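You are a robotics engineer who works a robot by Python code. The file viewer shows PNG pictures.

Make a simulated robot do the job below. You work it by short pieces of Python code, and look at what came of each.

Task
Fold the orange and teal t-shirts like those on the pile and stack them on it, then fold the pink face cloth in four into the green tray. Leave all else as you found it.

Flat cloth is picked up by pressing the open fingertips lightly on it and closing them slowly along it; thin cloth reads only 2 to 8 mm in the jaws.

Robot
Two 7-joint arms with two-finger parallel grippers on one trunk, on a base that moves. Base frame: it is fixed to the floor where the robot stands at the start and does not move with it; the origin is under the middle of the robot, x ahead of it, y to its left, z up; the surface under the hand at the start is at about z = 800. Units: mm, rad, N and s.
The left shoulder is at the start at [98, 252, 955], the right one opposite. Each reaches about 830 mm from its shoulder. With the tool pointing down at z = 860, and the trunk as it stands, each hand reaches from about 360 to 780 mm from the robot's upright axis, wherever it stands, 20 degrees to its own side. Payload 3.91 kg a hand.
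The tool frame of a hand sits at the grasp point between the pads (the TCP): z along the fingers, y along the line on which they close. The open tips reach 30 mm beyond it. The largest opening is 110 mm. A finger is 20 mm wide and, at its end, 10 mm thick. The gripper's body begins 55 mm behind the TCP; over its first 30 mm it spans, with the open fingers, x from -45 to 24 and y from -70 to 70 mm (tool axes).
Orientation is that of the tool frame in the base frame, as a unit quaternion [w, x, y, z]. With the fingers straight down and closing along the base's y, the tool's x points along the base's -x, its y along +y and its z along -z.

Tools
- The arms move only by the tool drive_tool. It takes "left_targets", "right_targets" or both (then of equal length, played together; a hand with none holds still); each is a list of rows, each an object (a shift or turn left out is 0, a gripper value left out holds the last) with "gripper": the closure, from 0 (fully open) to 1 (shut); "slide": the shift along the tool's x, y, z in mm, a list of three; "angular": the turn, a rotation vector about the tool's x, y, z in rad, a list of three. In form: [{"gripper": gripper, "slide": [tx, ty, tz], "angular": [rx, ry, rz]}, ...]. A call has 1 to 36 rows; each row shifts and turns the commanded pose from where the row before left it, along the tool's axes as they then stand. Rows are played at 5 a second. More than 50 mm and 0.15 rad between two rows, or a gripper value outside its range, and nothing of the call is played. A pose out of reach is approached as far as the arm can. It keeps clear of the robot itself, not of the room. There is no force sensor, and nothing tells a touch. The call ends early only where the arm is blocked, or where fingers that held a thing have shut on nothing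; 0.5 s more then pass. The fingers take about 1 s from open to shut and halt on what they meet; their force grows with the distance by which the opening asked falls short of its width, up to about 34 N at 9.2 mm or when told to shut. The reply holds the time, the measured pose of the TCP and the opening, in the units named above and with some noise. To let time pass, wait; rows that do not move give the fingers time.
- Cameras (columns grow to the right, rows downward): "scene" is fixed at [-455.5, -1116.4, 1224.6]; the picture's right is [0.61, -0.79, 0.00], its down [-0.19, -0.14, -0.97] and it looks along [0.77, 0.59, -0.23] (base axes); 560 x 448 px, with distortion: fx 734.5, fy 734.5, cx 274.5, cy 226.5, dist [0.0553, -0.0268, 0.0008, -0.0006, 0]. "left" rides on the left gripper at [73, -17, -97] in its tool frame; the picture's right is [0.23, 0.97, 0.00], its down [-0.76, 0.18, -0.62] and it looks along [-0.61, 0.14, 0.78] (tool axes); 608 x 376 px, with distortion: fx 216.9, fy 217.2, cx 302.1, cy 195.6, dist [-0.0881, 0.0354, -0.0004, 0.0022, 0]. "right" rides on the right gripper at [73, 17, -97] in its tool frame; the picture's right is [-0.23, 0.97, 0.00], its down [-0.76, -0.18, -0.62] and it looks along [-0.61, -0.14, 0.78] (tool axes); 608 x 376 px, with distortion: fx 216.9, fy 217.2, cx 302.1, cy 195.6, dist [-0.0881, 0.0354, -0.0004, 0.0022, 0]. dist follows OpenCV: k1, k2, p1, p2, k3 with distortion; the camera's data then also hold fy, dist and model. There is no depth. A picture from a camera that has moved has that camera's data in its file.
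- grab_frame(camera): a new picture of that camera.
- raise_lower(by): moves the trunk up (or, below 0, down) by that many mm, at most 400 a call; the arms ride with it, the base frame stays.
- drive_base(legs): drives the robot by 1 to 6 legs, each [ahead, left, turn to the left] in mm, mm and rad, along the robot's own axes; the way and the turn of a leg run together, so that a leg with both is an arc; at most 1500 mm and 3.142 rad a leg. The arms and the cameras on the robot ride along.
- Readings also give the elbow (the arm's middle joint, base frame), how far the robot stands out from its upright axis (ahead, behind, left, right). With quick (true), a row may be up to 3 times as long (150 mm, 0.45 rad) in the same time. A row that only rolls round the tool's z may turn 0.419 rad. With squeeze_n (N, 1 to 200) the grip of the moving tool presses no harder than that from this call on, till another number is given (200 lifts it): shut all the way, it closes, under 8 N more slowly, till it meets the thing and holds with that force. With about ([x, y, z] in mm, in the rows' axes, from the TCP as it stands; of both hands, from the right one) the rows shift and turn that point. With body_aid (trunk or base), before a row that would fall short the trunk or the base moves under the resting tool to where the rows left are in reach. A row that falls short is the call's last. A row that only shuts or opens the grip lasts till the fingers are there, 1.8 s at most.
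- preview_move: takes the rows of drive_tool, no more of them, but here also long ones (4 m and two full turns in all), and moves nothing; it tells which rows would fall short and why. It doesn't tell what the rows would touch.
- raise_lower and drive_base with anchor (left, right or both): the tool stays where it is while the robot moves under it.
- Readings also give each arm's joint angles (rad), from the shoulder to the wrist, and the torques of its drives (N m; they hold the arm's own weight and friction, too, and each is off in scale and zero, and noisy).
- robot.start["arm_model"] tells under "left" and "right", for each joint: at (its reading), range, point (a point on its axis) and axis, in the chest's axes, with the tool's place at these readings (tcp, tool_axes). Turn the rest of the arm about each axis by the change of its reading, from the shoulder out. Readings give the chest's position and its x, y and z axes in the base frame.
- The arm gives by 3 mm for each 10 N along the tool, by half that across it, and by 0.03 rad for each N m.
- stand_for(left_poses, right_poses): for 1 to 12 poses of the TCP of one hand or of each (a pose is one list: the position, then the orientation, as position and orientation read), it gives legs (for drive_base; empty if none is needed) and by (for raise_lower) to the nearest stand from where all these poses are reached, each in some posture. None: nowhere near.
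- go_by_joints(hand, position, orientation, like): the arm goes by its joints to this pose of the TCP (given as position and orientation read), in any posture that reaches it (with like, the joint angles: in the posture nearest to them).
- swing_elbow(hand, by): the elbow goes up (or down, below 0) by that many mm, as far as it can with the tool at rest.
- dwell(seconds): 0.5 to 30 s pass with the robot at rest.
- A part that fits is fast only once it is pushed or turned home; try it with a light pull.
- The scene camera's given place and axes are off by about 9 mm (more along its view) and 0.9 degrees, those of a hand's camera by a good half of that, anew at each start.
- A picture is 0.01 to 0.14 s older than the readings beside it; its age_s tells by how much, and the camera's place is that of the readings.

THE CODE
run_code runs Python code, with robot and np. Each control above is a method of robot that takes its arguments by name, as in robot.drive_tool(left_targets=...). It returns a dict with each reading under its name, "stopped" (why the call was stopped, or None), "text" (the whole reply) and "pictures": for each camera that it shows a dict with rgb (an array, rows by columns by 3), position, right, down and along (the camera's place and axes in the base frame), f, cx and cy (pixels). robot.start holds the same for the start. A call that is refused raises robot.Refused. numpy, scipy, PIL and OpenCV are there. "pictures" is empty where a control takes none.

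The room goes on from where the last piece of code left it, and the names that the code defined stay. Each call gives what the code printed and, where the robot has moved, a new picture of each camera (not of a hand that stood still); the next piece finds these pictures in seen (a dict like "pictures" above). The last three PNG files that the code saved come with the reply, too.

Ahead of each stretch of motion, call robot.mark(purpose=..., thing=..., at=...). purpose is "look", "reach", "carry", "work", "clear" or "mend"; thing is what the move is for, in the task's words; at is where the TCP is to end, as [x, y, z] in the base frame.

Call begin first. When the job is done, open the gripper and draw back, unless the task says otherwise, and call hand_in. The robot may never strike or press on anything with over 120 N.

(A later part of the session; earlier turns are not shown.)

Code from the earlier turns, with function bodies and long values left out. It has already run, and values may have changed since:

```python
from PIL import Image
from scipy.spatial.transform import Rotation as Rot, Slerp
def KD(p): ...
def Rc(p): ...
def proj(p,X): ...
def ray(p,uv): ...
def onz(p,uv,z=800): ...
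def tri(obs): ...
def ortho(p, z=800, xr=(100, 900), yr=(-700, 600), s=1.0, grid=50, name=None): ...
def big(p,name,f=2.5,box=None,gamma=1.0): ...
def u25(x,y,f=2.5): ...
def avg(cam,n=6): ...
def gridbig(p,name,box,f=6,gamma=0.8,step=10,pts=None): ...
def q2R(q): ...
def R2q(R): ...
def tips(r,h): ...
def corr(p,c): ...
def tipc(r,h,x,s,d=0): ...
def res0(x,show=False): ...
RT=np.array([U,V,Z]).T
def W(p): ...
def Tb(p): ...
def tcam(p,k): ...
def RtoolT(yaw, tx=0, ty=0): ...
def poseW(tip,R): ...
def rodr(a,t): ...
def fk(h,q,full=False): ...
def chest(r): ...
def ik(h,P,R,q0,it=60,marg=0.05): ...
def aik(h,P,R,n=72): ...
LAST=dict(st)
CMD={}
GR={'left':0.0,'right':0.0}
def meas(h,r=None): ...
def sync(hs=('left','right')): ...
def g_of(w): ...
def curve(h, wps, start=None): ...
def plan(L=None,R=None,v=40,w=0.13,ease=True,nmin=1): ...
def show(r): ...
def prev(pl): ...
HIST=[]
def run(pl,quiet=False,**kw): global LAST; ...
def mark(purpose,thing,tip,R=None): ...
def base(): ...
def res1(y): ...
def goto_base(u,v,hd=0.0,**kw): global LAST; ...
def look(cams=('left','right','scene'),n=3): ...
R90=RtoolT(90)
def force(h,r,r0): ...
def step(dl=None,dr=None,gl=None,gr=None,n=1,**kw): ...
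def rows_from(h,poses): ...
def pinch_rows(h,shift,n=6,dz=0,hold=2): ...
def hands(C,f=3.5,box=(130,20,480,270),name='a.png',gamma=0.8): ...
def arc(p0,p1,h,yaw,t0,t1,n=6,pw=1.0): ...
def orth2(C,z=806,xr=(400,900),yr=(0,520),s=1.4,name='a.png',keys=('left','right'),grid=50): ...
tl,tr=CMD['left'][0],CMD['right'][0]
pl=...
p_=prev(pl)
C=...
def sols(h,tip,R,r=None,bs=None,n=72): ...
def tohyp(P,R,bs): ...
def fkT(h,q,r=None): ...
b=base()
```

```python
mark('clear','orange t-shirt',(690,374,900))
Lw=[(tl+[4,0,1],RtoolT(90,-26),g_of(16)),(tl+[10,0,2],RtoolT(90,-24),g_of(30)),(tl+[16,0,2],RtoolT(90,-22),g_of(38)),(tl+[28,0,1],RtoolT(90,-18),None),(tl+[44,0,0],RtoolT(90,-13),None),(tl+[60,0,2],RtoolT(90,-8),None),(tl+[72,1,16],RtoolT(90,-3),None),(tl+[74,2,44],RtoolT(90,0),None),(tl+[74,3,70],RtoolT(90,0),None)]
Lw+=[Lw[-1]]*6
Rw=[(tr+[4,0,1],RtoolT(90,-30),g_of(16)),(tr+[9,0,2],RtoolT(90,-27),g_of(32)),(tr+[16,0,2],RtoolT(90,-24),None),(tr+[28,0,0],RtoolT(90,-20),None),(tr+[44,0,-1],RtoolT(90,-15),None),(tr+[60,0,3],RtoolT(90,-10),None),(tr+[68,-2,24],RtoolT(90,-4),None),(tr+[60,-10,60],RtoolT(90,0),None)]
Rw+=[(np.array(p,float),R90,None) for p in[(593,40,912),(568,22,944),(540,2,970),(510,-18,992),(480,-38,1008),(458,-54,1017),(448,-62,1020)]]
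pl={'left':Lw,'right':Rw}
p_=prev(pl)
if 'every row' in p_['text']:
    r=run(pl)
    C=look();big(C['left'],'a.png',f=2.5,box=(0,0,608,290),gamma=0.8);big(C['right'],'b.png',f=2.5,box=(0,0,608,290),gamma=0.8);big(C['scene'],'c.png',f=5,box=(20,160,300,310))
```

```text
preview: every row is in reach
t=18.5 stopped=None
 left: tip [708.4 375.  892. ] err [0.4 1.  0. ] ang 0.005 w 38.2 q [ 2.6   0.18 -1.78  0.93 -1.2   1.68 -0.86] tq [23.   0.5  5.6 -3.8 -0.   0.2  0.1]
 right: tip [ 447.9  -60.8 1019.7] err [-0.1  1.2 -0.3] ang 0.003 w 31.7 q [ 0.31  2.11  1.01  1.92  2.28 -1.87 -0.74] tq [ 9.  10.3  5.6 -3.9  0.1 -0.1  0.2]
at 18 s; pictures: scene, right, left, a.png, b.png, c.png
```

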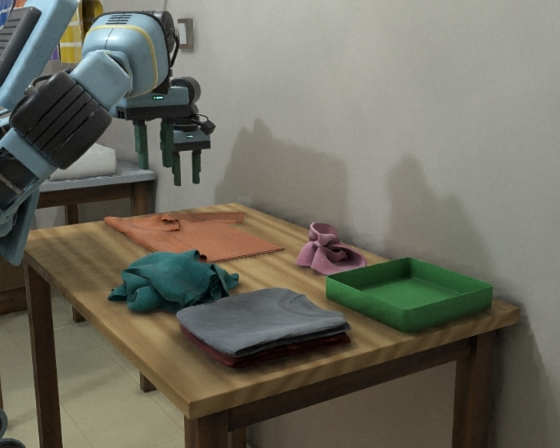

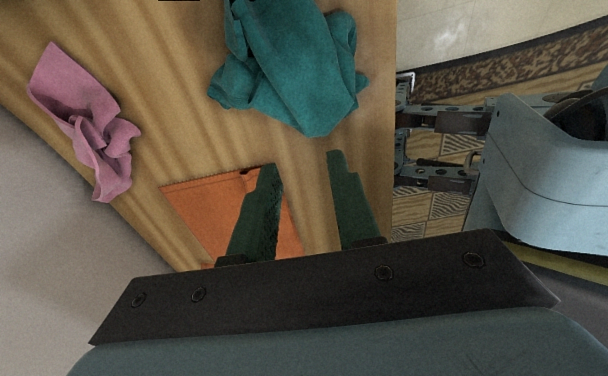

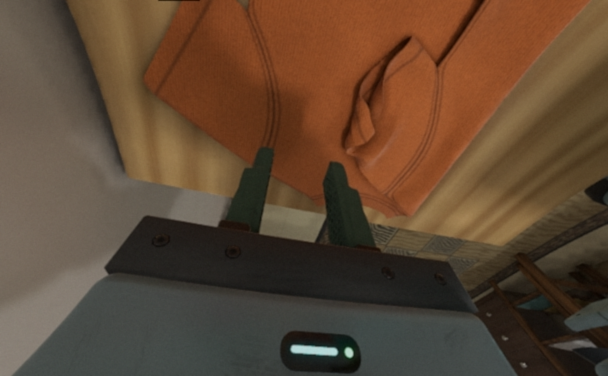

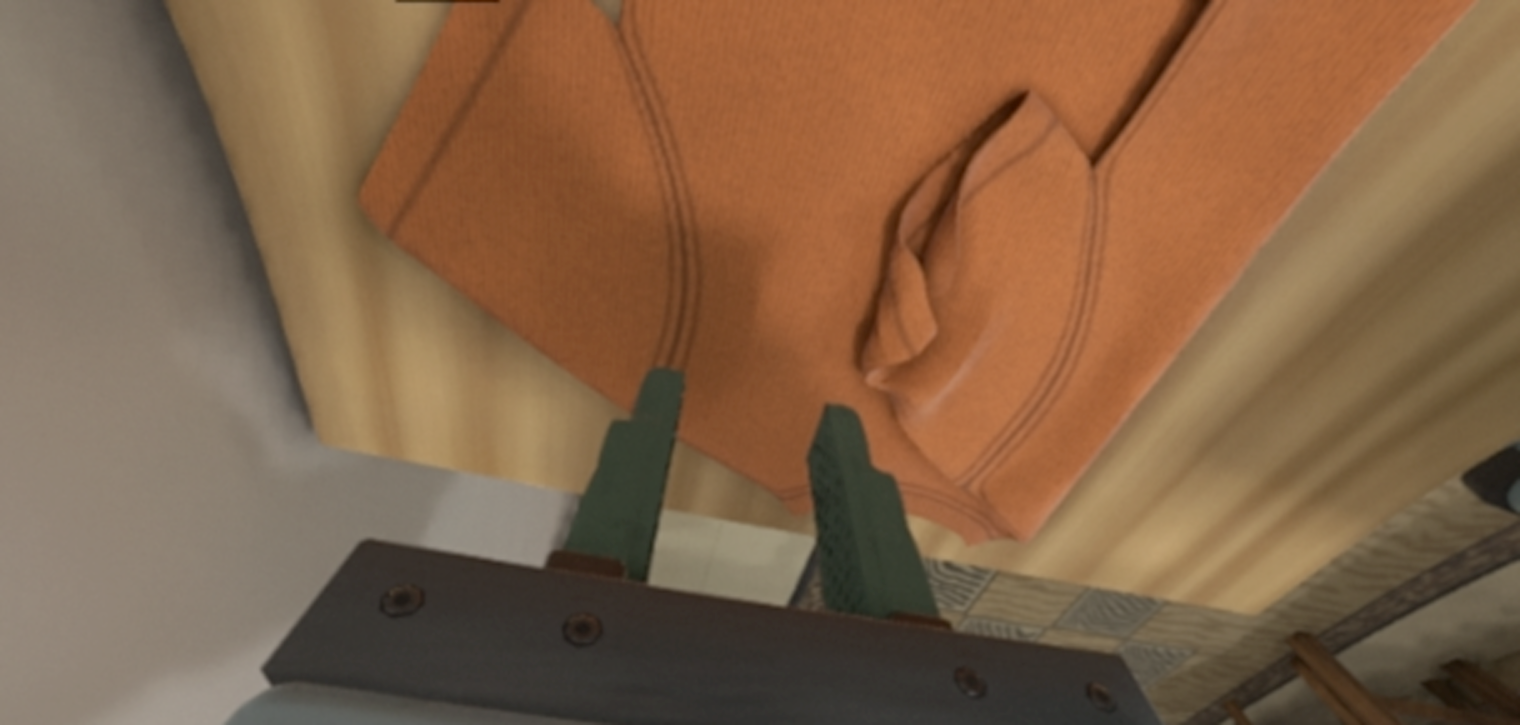

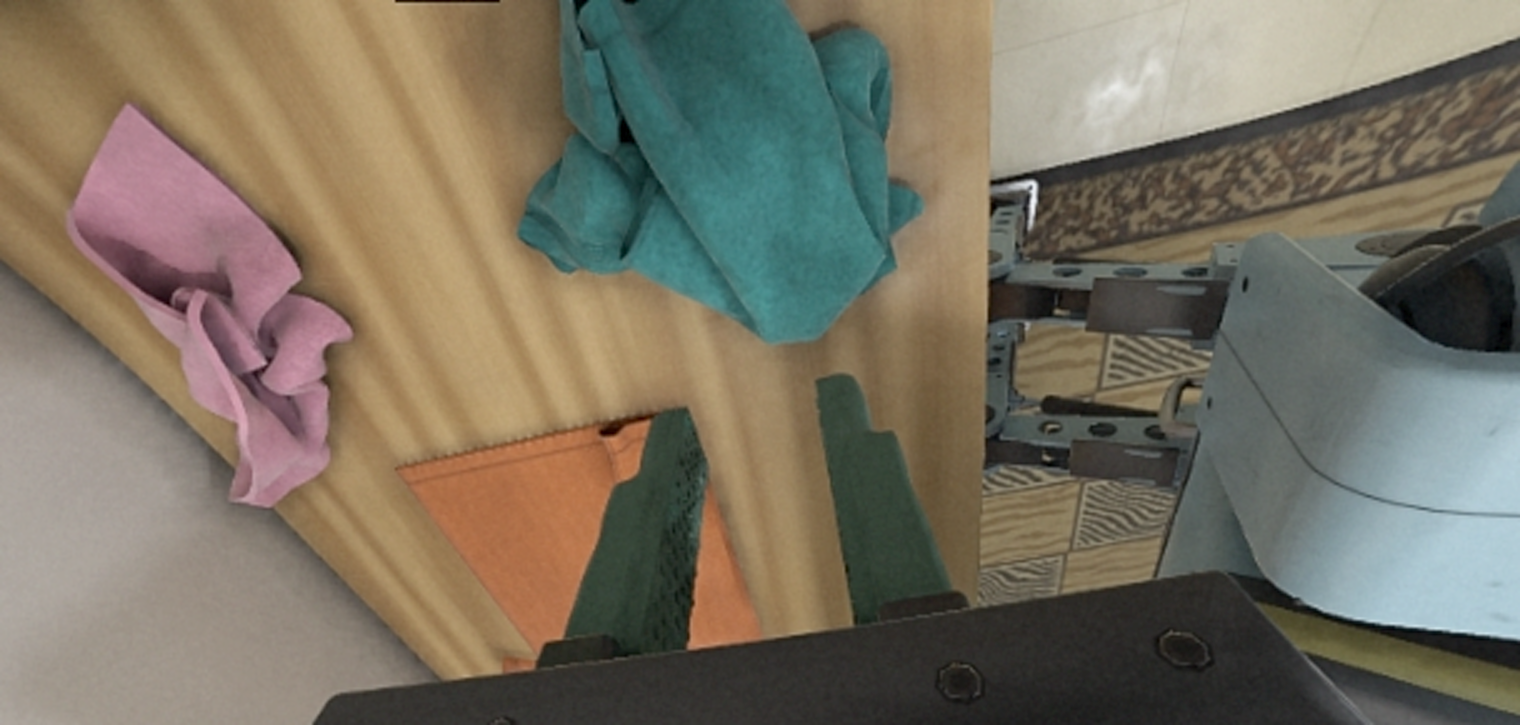

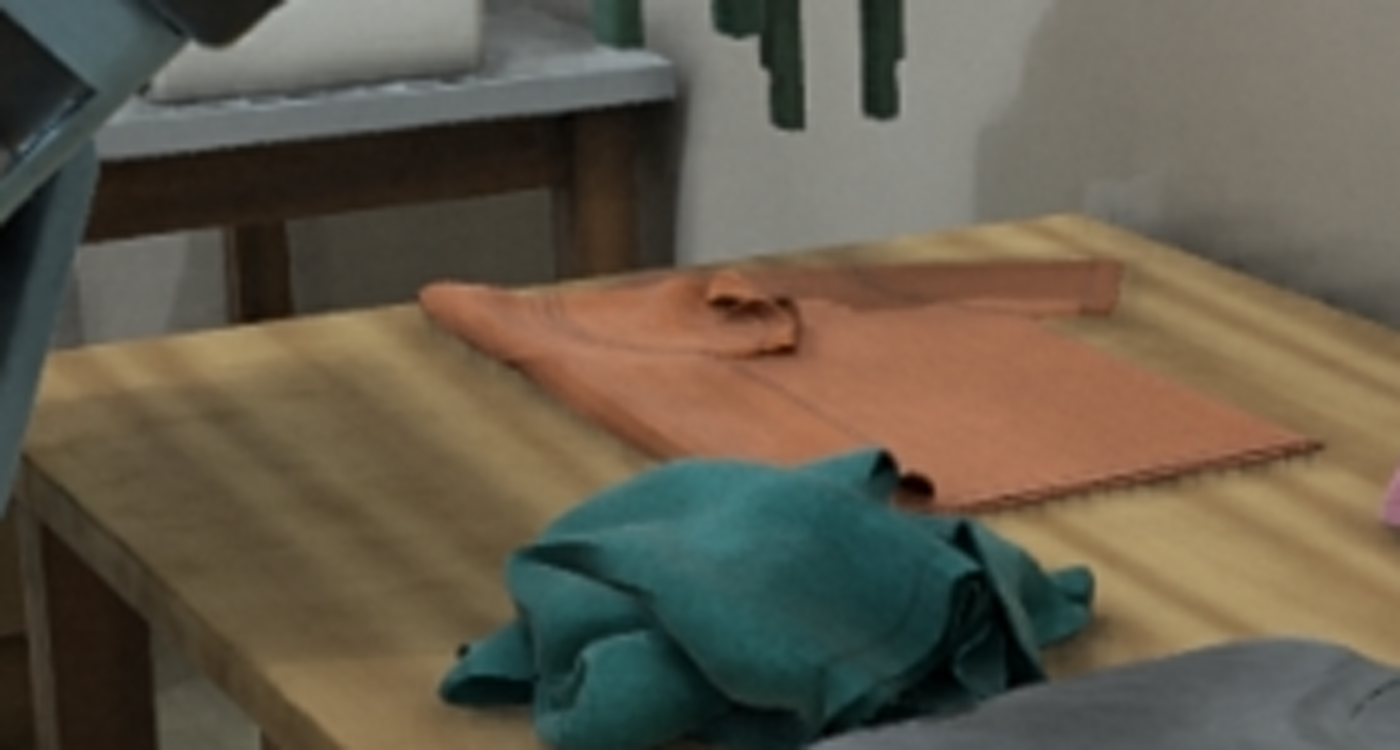

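```python
def gojoints(h,tip,R,like=None):
    global LAST
    p=poseW(tip,R);kw={} if like is None else {'like':[float(a) for a in like]}
    r=robot.go_by_joints(hand=h,position=p[:3],orientation=p[3:],**kw);LAST=r;HIST.append(r);CMD[h]=(np.array(tip,float),R);show(r);return r
TEAL_A=C
tgt=np.array([655,65,950.])
Q,m,E=sols('right',tgt,R90);k=(m>0.2)&(Q[:,1]<1.57)&(Q[:,5]<0)&(Q[:,0]>2.3);print(Q[k].round(2))
mark('reach','orange t-shirt',tgt)
try:
    r=gojoints('right',tgt,R90,like=[2.75,0.45,-1.85,1.3,2.15,-1.65,-0.82])
except robot.Refused as e: print('refused',e)
```

```text
[[ 2.73  0.53 -1.72  1.29  1.95 -1.79 -0.79]]
t=25.0 stopped=None
 left: tip [708.3 374.5 892.3] err [0.3 0.5 0.3] ang 0.005 w 38.2 q [ 2.6   0.18 -1.78  0.93 -1.2   1.68 -0.86] tq [22.8  0.9  5.4 -3.7 -0.1  0.   0. ]
 right: tip [655.4  64.9 950.3] err [ 0.4 -0.1  0.3] ang 0.003 w 31.7 q [ 2.76  0.52 -1.78  1.29  1.99 -1.75 -0.8 ] tq [18.2 -1.4  6.1 -2.3  0.   0.   0.2]
at 25 s; pictures: scene, right
```

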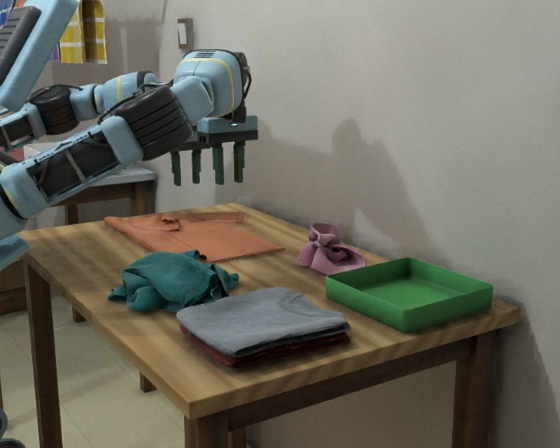

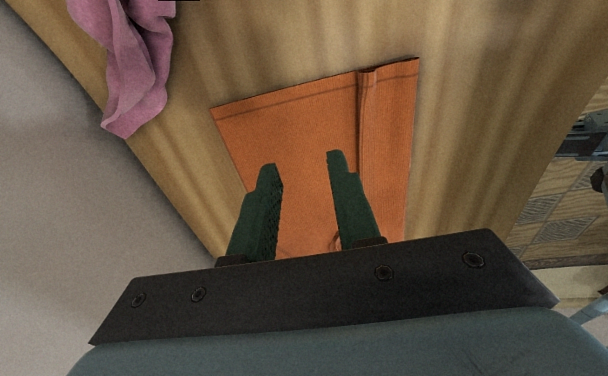

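```python
C=look(n=5)
orth2(C,z=806,xr=(480,900),name='a.png')
big(C['right'],'b.png',f=6,box=(250,40,450,270),gamma=0.8)
gridbig(C['left'],'c.png',(310,10,480,200),f=6)
```

```text
at 25 s; pictures: a.png, b.png, c.png
```

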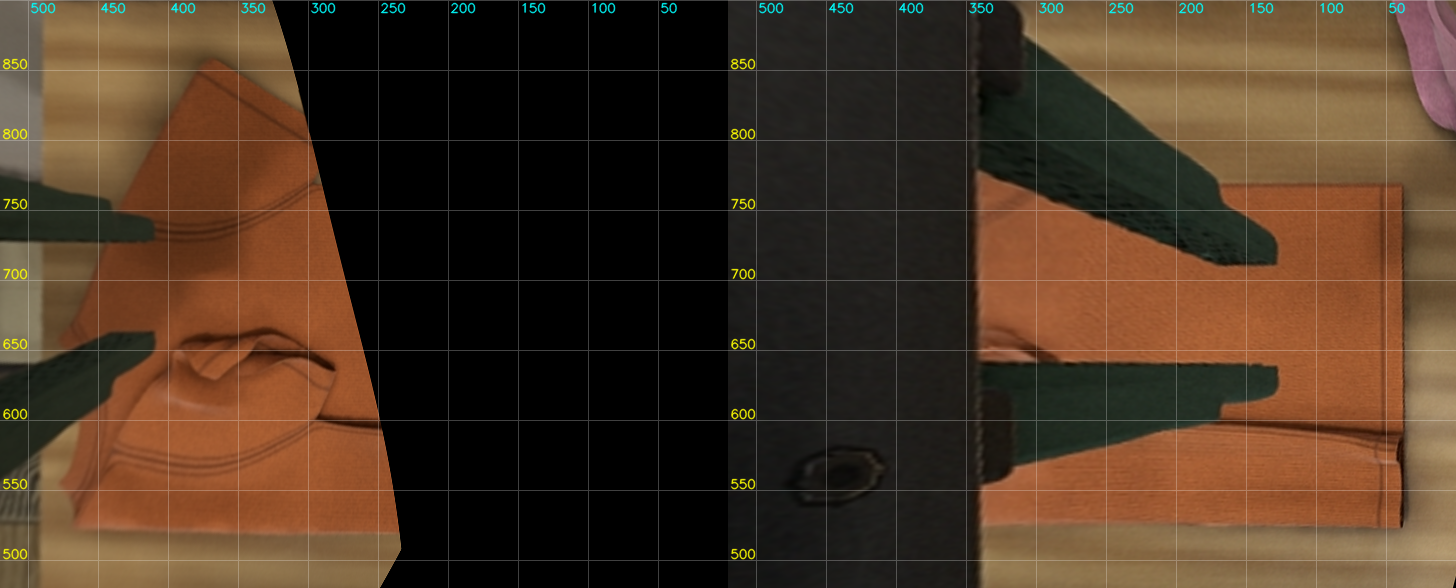

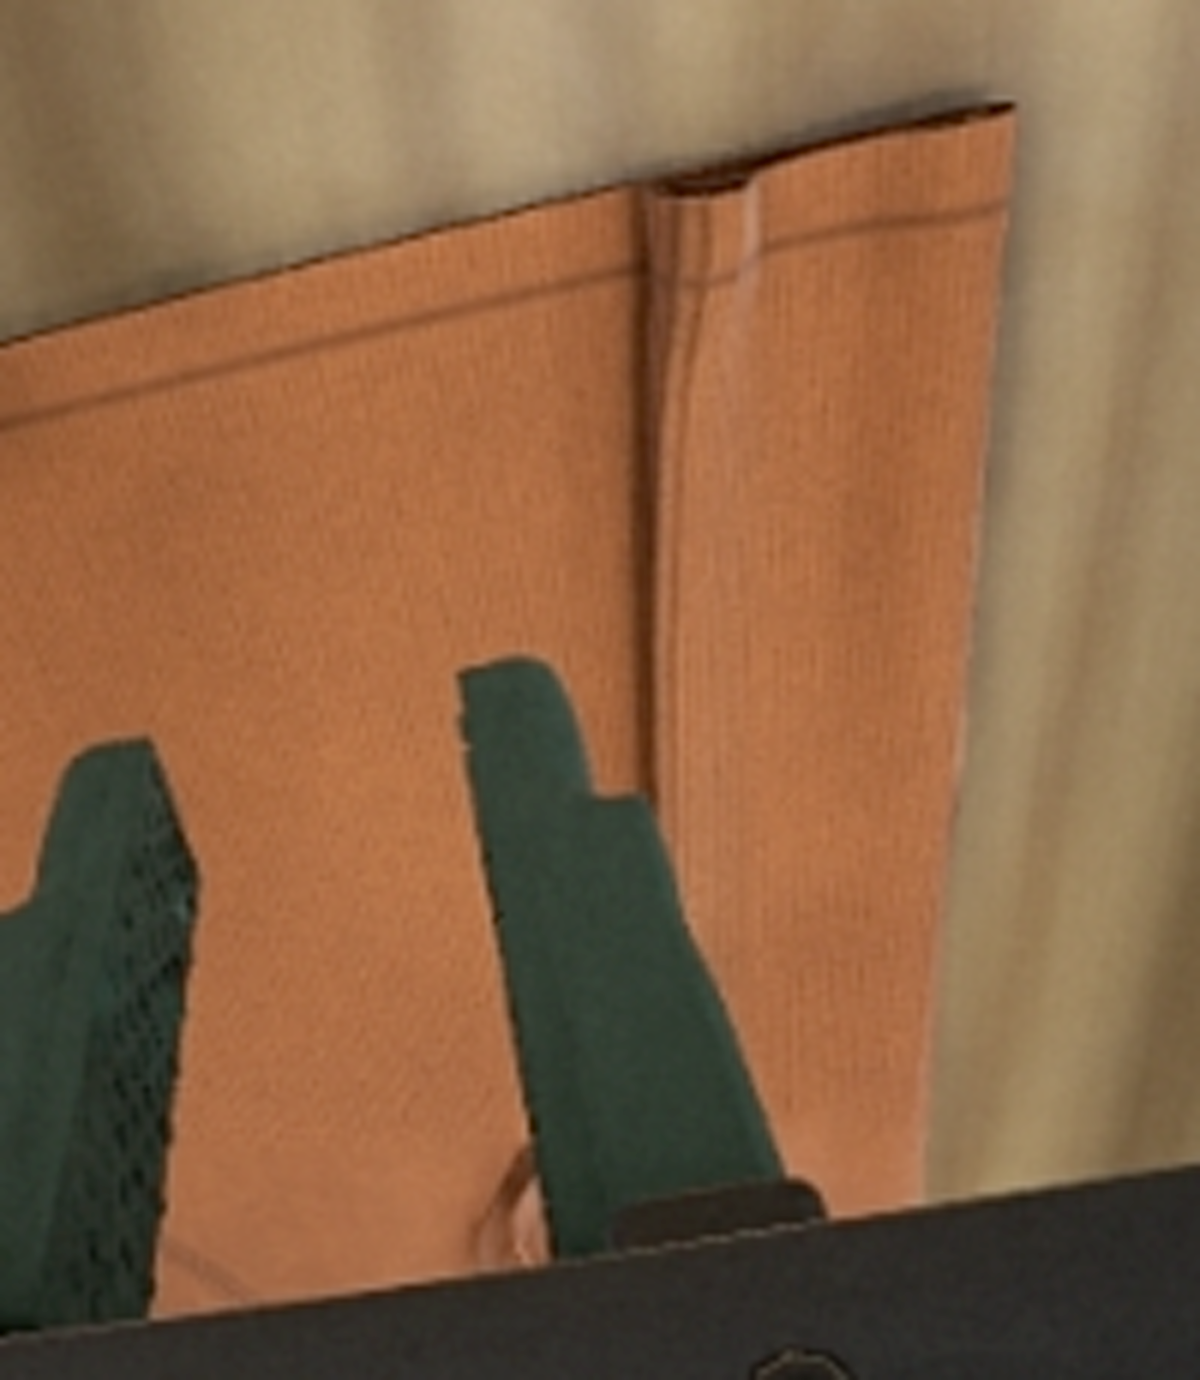

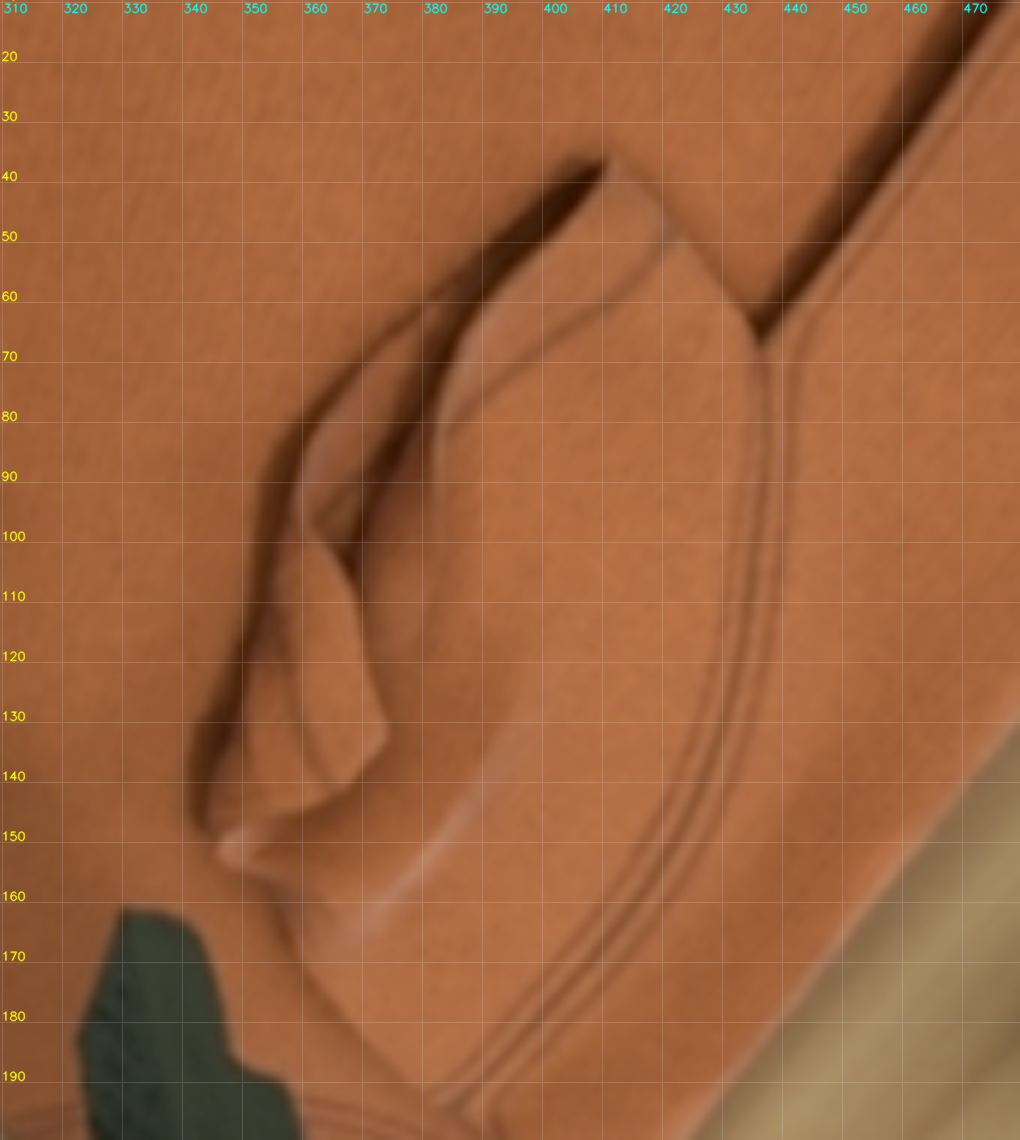

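```python
print('corner',onz(C['left'],u25(317,441),800),onz(C['left'],u25(1262,612),800),'tip',onz(C['left'],u25(358,198),803),'hemF',onz(C['right'],(208.5,107.5),803))
mark('reach','orange t-shirt',(793,365,892))
r=goto_base(142,255,0.003)
C=look()
orth2(C,z=803,xr=(480,930),name='a.png')
```

```text
corner [906.298 493.286 800.   ] [314.24  494.406 800.   ] tip [860.604 368.54  803.   ] hemF [768.986  37.95  803.   ]
t=29.0 stopped=stopped in leg 1: the robot was blocked (the scanner: something stands in the base's way); the commanded pose is now the measured one
 left: tip [765.4 363.6 892.3] err [0. 0. 0.] ang 0.000 w 38.2 q [ 2.6   0.18 -1.78  0.93 -1.2   1.68 -0.86] tq [22.7  0.4  5.5 -3.8 -0.1  0.   0. ]
 right: tip [711.1  54.7 950.2] err [0. 0. 0.] ang 0.000 w 31.7 q [ 2.76  0.52 -1.78  1.29  1.99 -1.75 -0.8 ] tq [17.7 -1.1  6.4 -2.2  0.1 -0.   0.1]
base [112.477 251.799   0.006]
at 29 s; pictures: scene, right, left, a.png
```

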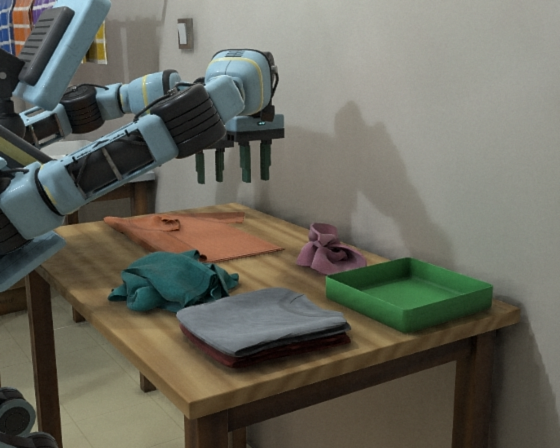

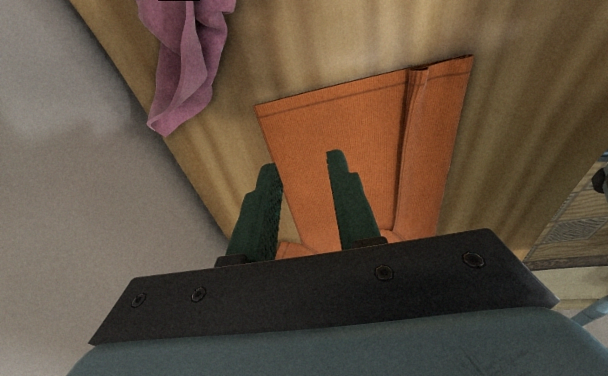

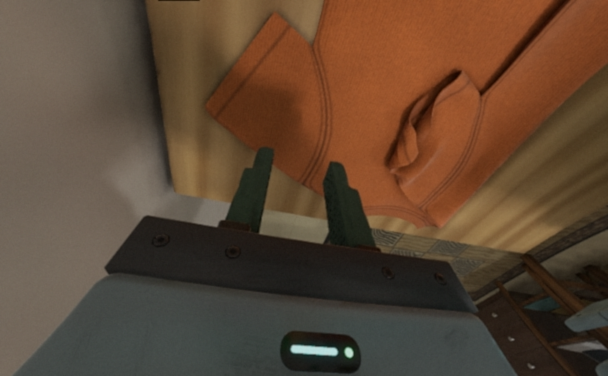

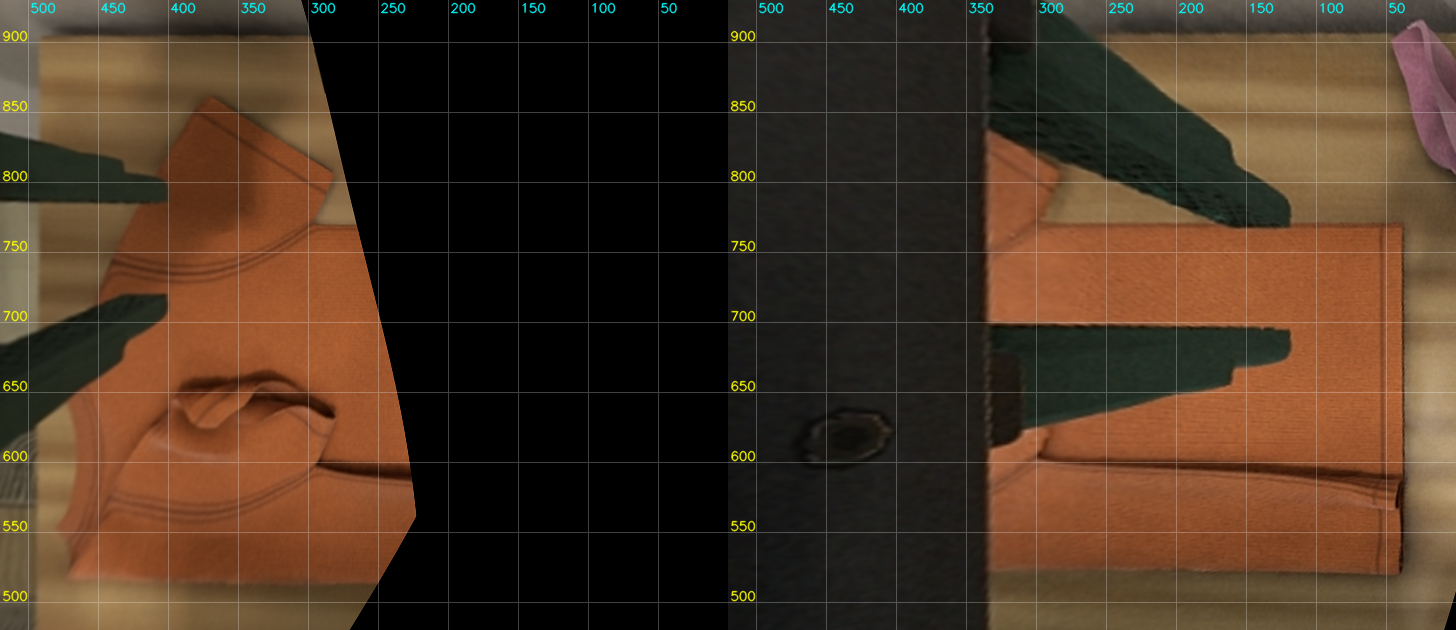

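```python
pl=plan(L=[((640,370,866),R90,1.0),((605,372,835),R90,1.0),((604,372,812),R90,1.0)],R=[((742,58,880),R90,g_of(27)),((749,58,840),R90,None),((750,58,812),R90,None)],v=[40,30,20])
p_=prev(pl)
if 'every row' in p_['text']:
    mark('mend','orange t-shirt',(604,372,806))
    r0=run(pl)
    r=step((0,0,-7.5),None,n=2);print(force('left',r,r0))
    C=look();hands(C,f=3.6,box=(200,70,410,260))
```

```text
preview: every row is in reach
t=31.0 stopped=None
 left: tip [603.8 371.9 812.2] err [-0.2 -0.1  0.2] ang 0.006 w 38.2 q [ 2.62  0.53 -1.81  1.87 -1.26  1.44 -0.3 ] tq [17.7 -0.4  7.3 -3.8 -0.1  0.1 -0. ]
 right: tip [749.5  57.5 812.1] err [-0.5 -0.5  0.1] ang 0.002 w 25.6 q [ 2.54  0.51 -1.85  1.29  1.86 -1.52 -0.83] tq [19.2  0.4  6.7 -1.7  0.2 -0.1  0.1]
t=31.8 stopped=None
 left: tip [604.2 371.8 806.5] err [ 0.2 -0.2  2. ] ang 0.006 w 38.2 q [ 2.62  0.53 -1.82  1.88 -1.28  1.43 -0.29] tq [15.7 -1.2  6.  -3.2 -0.1 -0.1  0. ]
 right: tip [749.4  57.5 812.2] err [-0.6 -0.5  0.2] ang 0.002 w 25.6 q [ 2.54  0.51 -1.85  1.28  1.86 -1.52 -0.83] tq [19.3 -0.8  6.6 -1.9  0.1 -0.   0.1]
[-0.051  1.309  5.013]
at 32 s; pictures: scene, right, left, a.png
```

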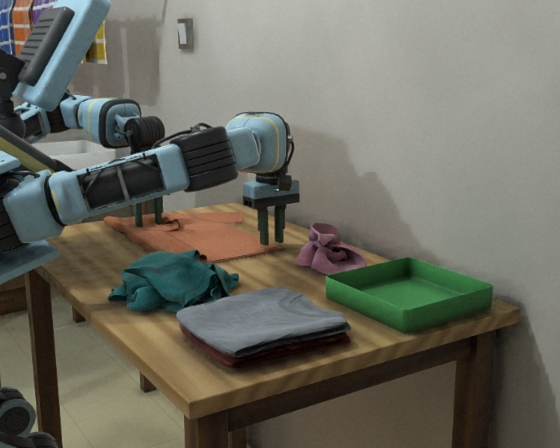

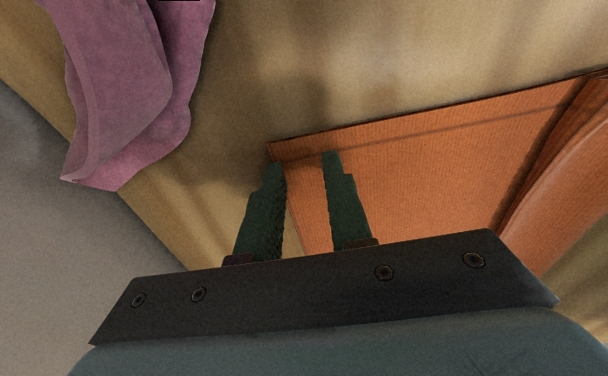

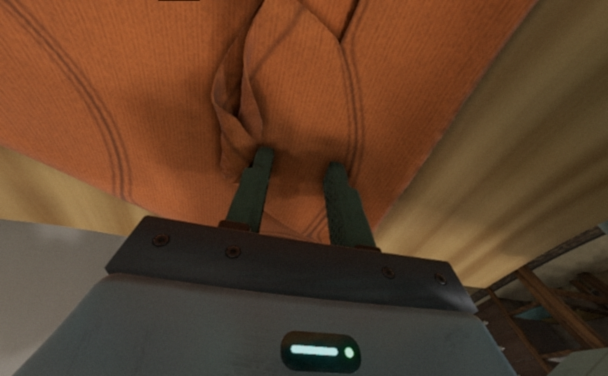

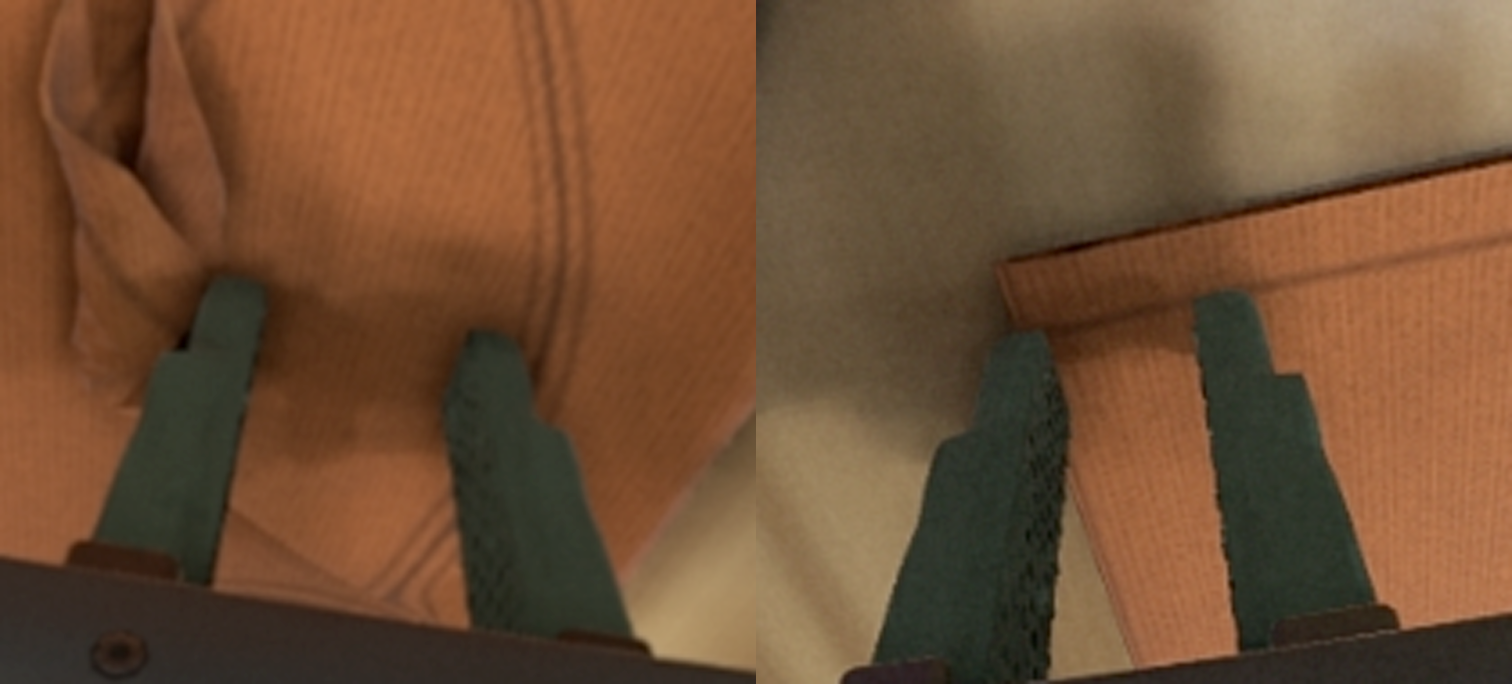

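```python
GR['left']=g_of(38)
def run(pl,quiet=False,**kw):
    global LAST
    N=len(next(iter(pl.values())));k=int(np.ceil(N/36));b=np.linspace(0,N,k+1).round().astype(int)
    for i in range(k):
        a={h+'_targets':rows_from(h,p[b[i]:b[i+1]]) for h,p in pl.items()}
        r=robot.drive_tool(**a,**kw);LAST=r;HIST.append(r)
        for h,p in pl.items():
            CMD[h]=(np.array(p[b[i+1]-1][0],float),p[b[i+1]-1][1])
            for e in p[b[i]:b[i+1]]:
                if e[2] is not None: GR[h]=float(e[2])
        if r['stopped']:
            print('STOPPED',r['text']);show(r);sync(tuple(pl));return r
    if not quiet: show(r)
    return r
mark('mend','orange t-shirt',(633,372,806))
t=CMD['left'][0]
pl={'left':[(t+[29*f,0,0.8],R90,g_of(38+58*f)) for f in np.arange(1,6)/5]}
r=run(pl)
C=look();big(C['left'],'a.png',f=4,box=(130,0,470,260),gamma=0.8);big(C['scene'],'c.png',f=6,box=(80,170,300,280))
```

```text
t=33.4 stopped=None
 left: tip [632.7 372.  806.7] err [-0.3  0.   1.4] ang 0.007 w 95.4 q [ 2.6   0.5  -1.83  1.76 -1.28  1.44 -0.38] tq [17.2 -1.   6.2 -3.4 -0.1 -0.1  0. ]
 right: tip [749.2  57.4 813.2] err [-0.8 -0.6  1.2] ang 0.002 w 25.6 q [ 2.54  0.51 -1.85  1.28  1.86 -1.52 -0.83] tq [18.8 -0.7  6.4 -2.   0.  -0.   0.1]
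at 33 s; pictures: scene, left, a.png, c.png
```

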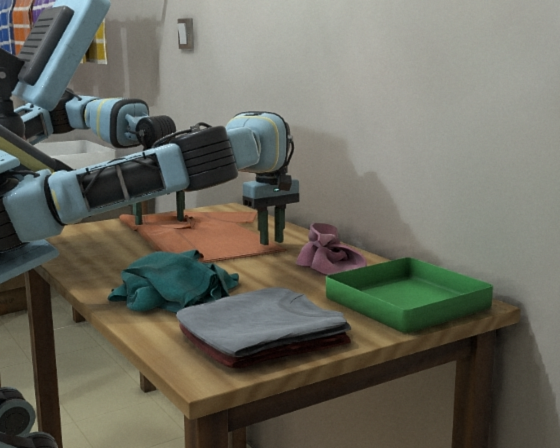

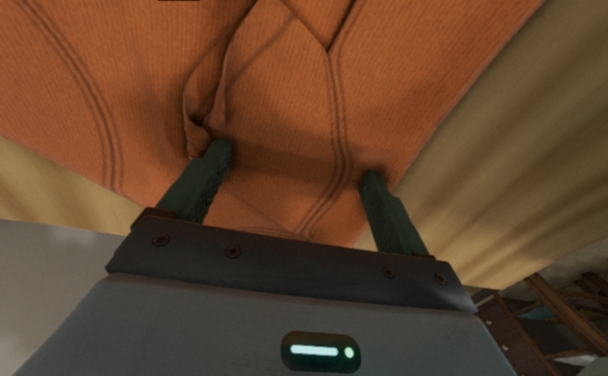

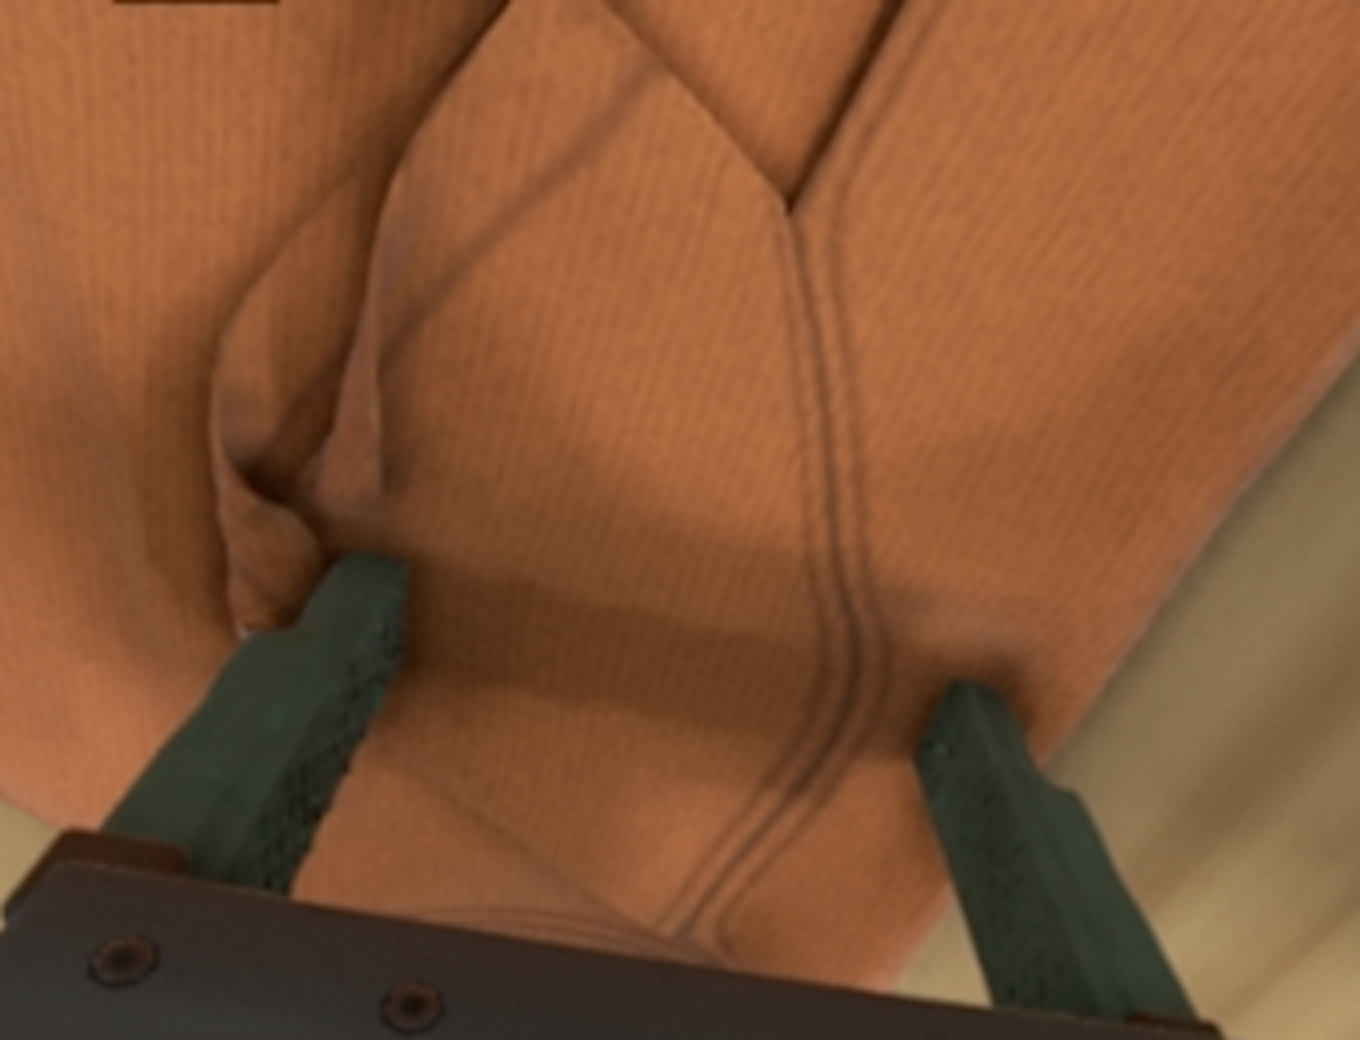

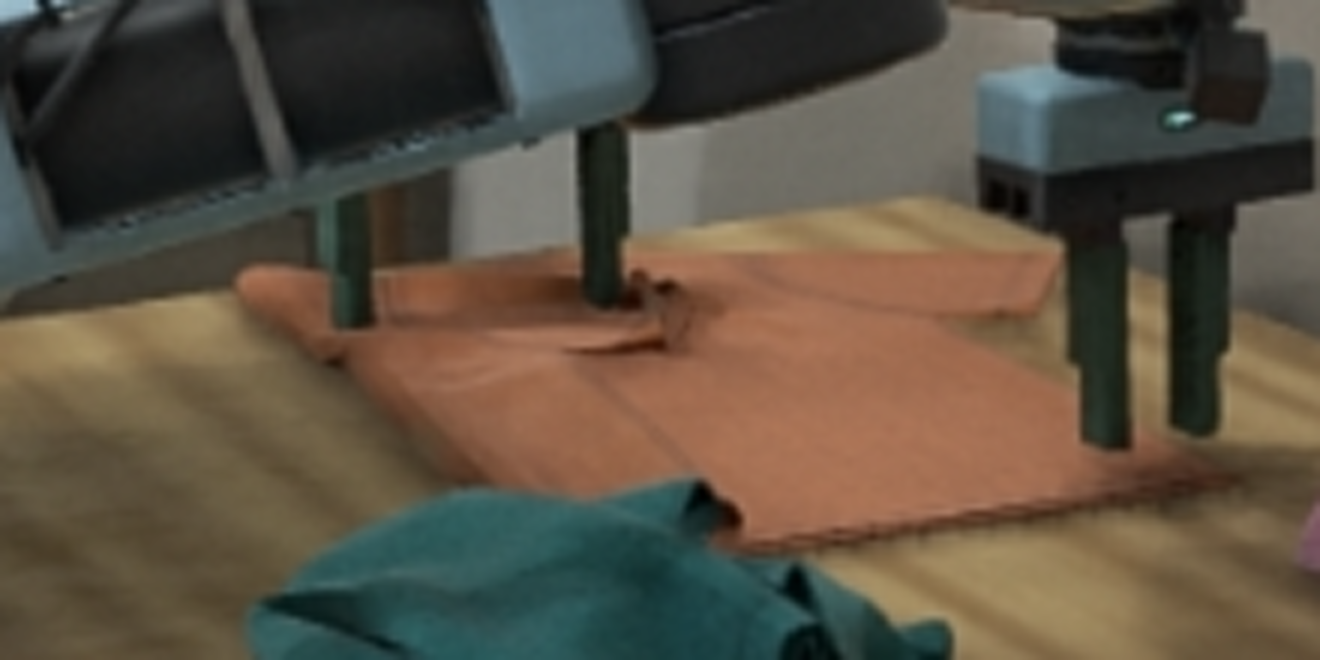

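```python
orth2(C,z=805,xr=(480,930),name='a.png')
ortho(C['scene'],z=803,xr=(440,940),yr=(0,520),s=1.6,name='b.png');
```

```text
at 33 s; pictures: a.png, b.png
```

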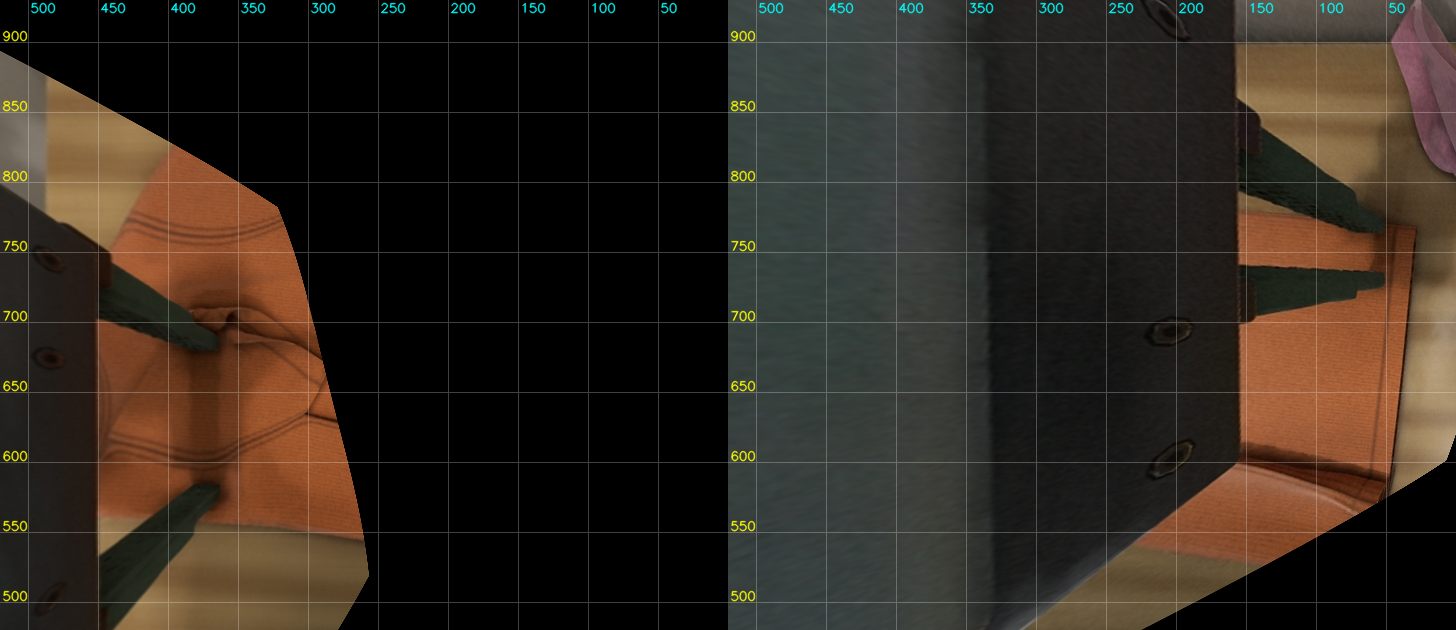

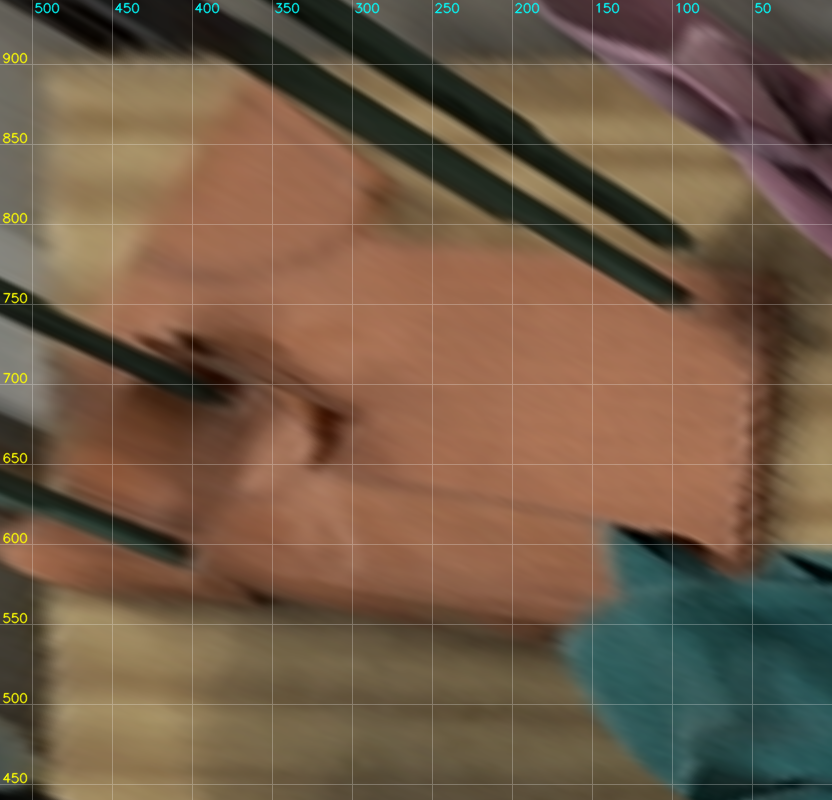

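```python
mark('mend','orange t-shirt',(588,376,806))
t=CMD['left'][0]
rows=[(t+[-45*f,3*f,-0.4],R90,None) for f in(0.15,0.38,0.62,0.85,1.0)]
t2=t+[-45,3,0]
rows+=[(t2+[0,0,5.5],R90,None),(t2+[10,0,5.5],R90,None),(t2+[24,0,5.5],R90,None),(t2+[38,0,6],R90,None),(t2+[52,0,14],R90,None),(t2+[72,-2,40],R90,g_of(70)),(t2+[105,-8,62],R90,g_of(45)),(t2+[140,-14,70],R90,g_of(28)),(t2+[160,-18,70],R90,None)]
pl={'left':rows};p_=prev(pl)
r=run(pl)
C=look();orth2(C,z=804,xr=(480,930),name='a.png');big(C['scene'],'c.png',f=6,box=(80,170,300,280))
```

```text
preview: every row is in reach
t=36.7 stopped=None
 left: tip [747.4 356.6 875.4] err [-0.6 -0.4  0.1] ang 0.005 w 28.4 q [ 2.58  0.23 -1.76  1.07 -1.23  1.65 -0.76] tq [22.9  0.8  5.8 -3.5 -0.1 -0.   0.1]
 right: tip [749.6  57.6 812.4] err [-0.4 -0.4  0.4] ang 0.002 w 25.6 q [ 2.54  0.51 -1.85  1.28  1.86 -1.52 -0.83] tq [19.2  0.1  6.7 -2.   0.1 -0.1  0.1]
at 37 s; pictures: scene, left, a.png, c.png
```

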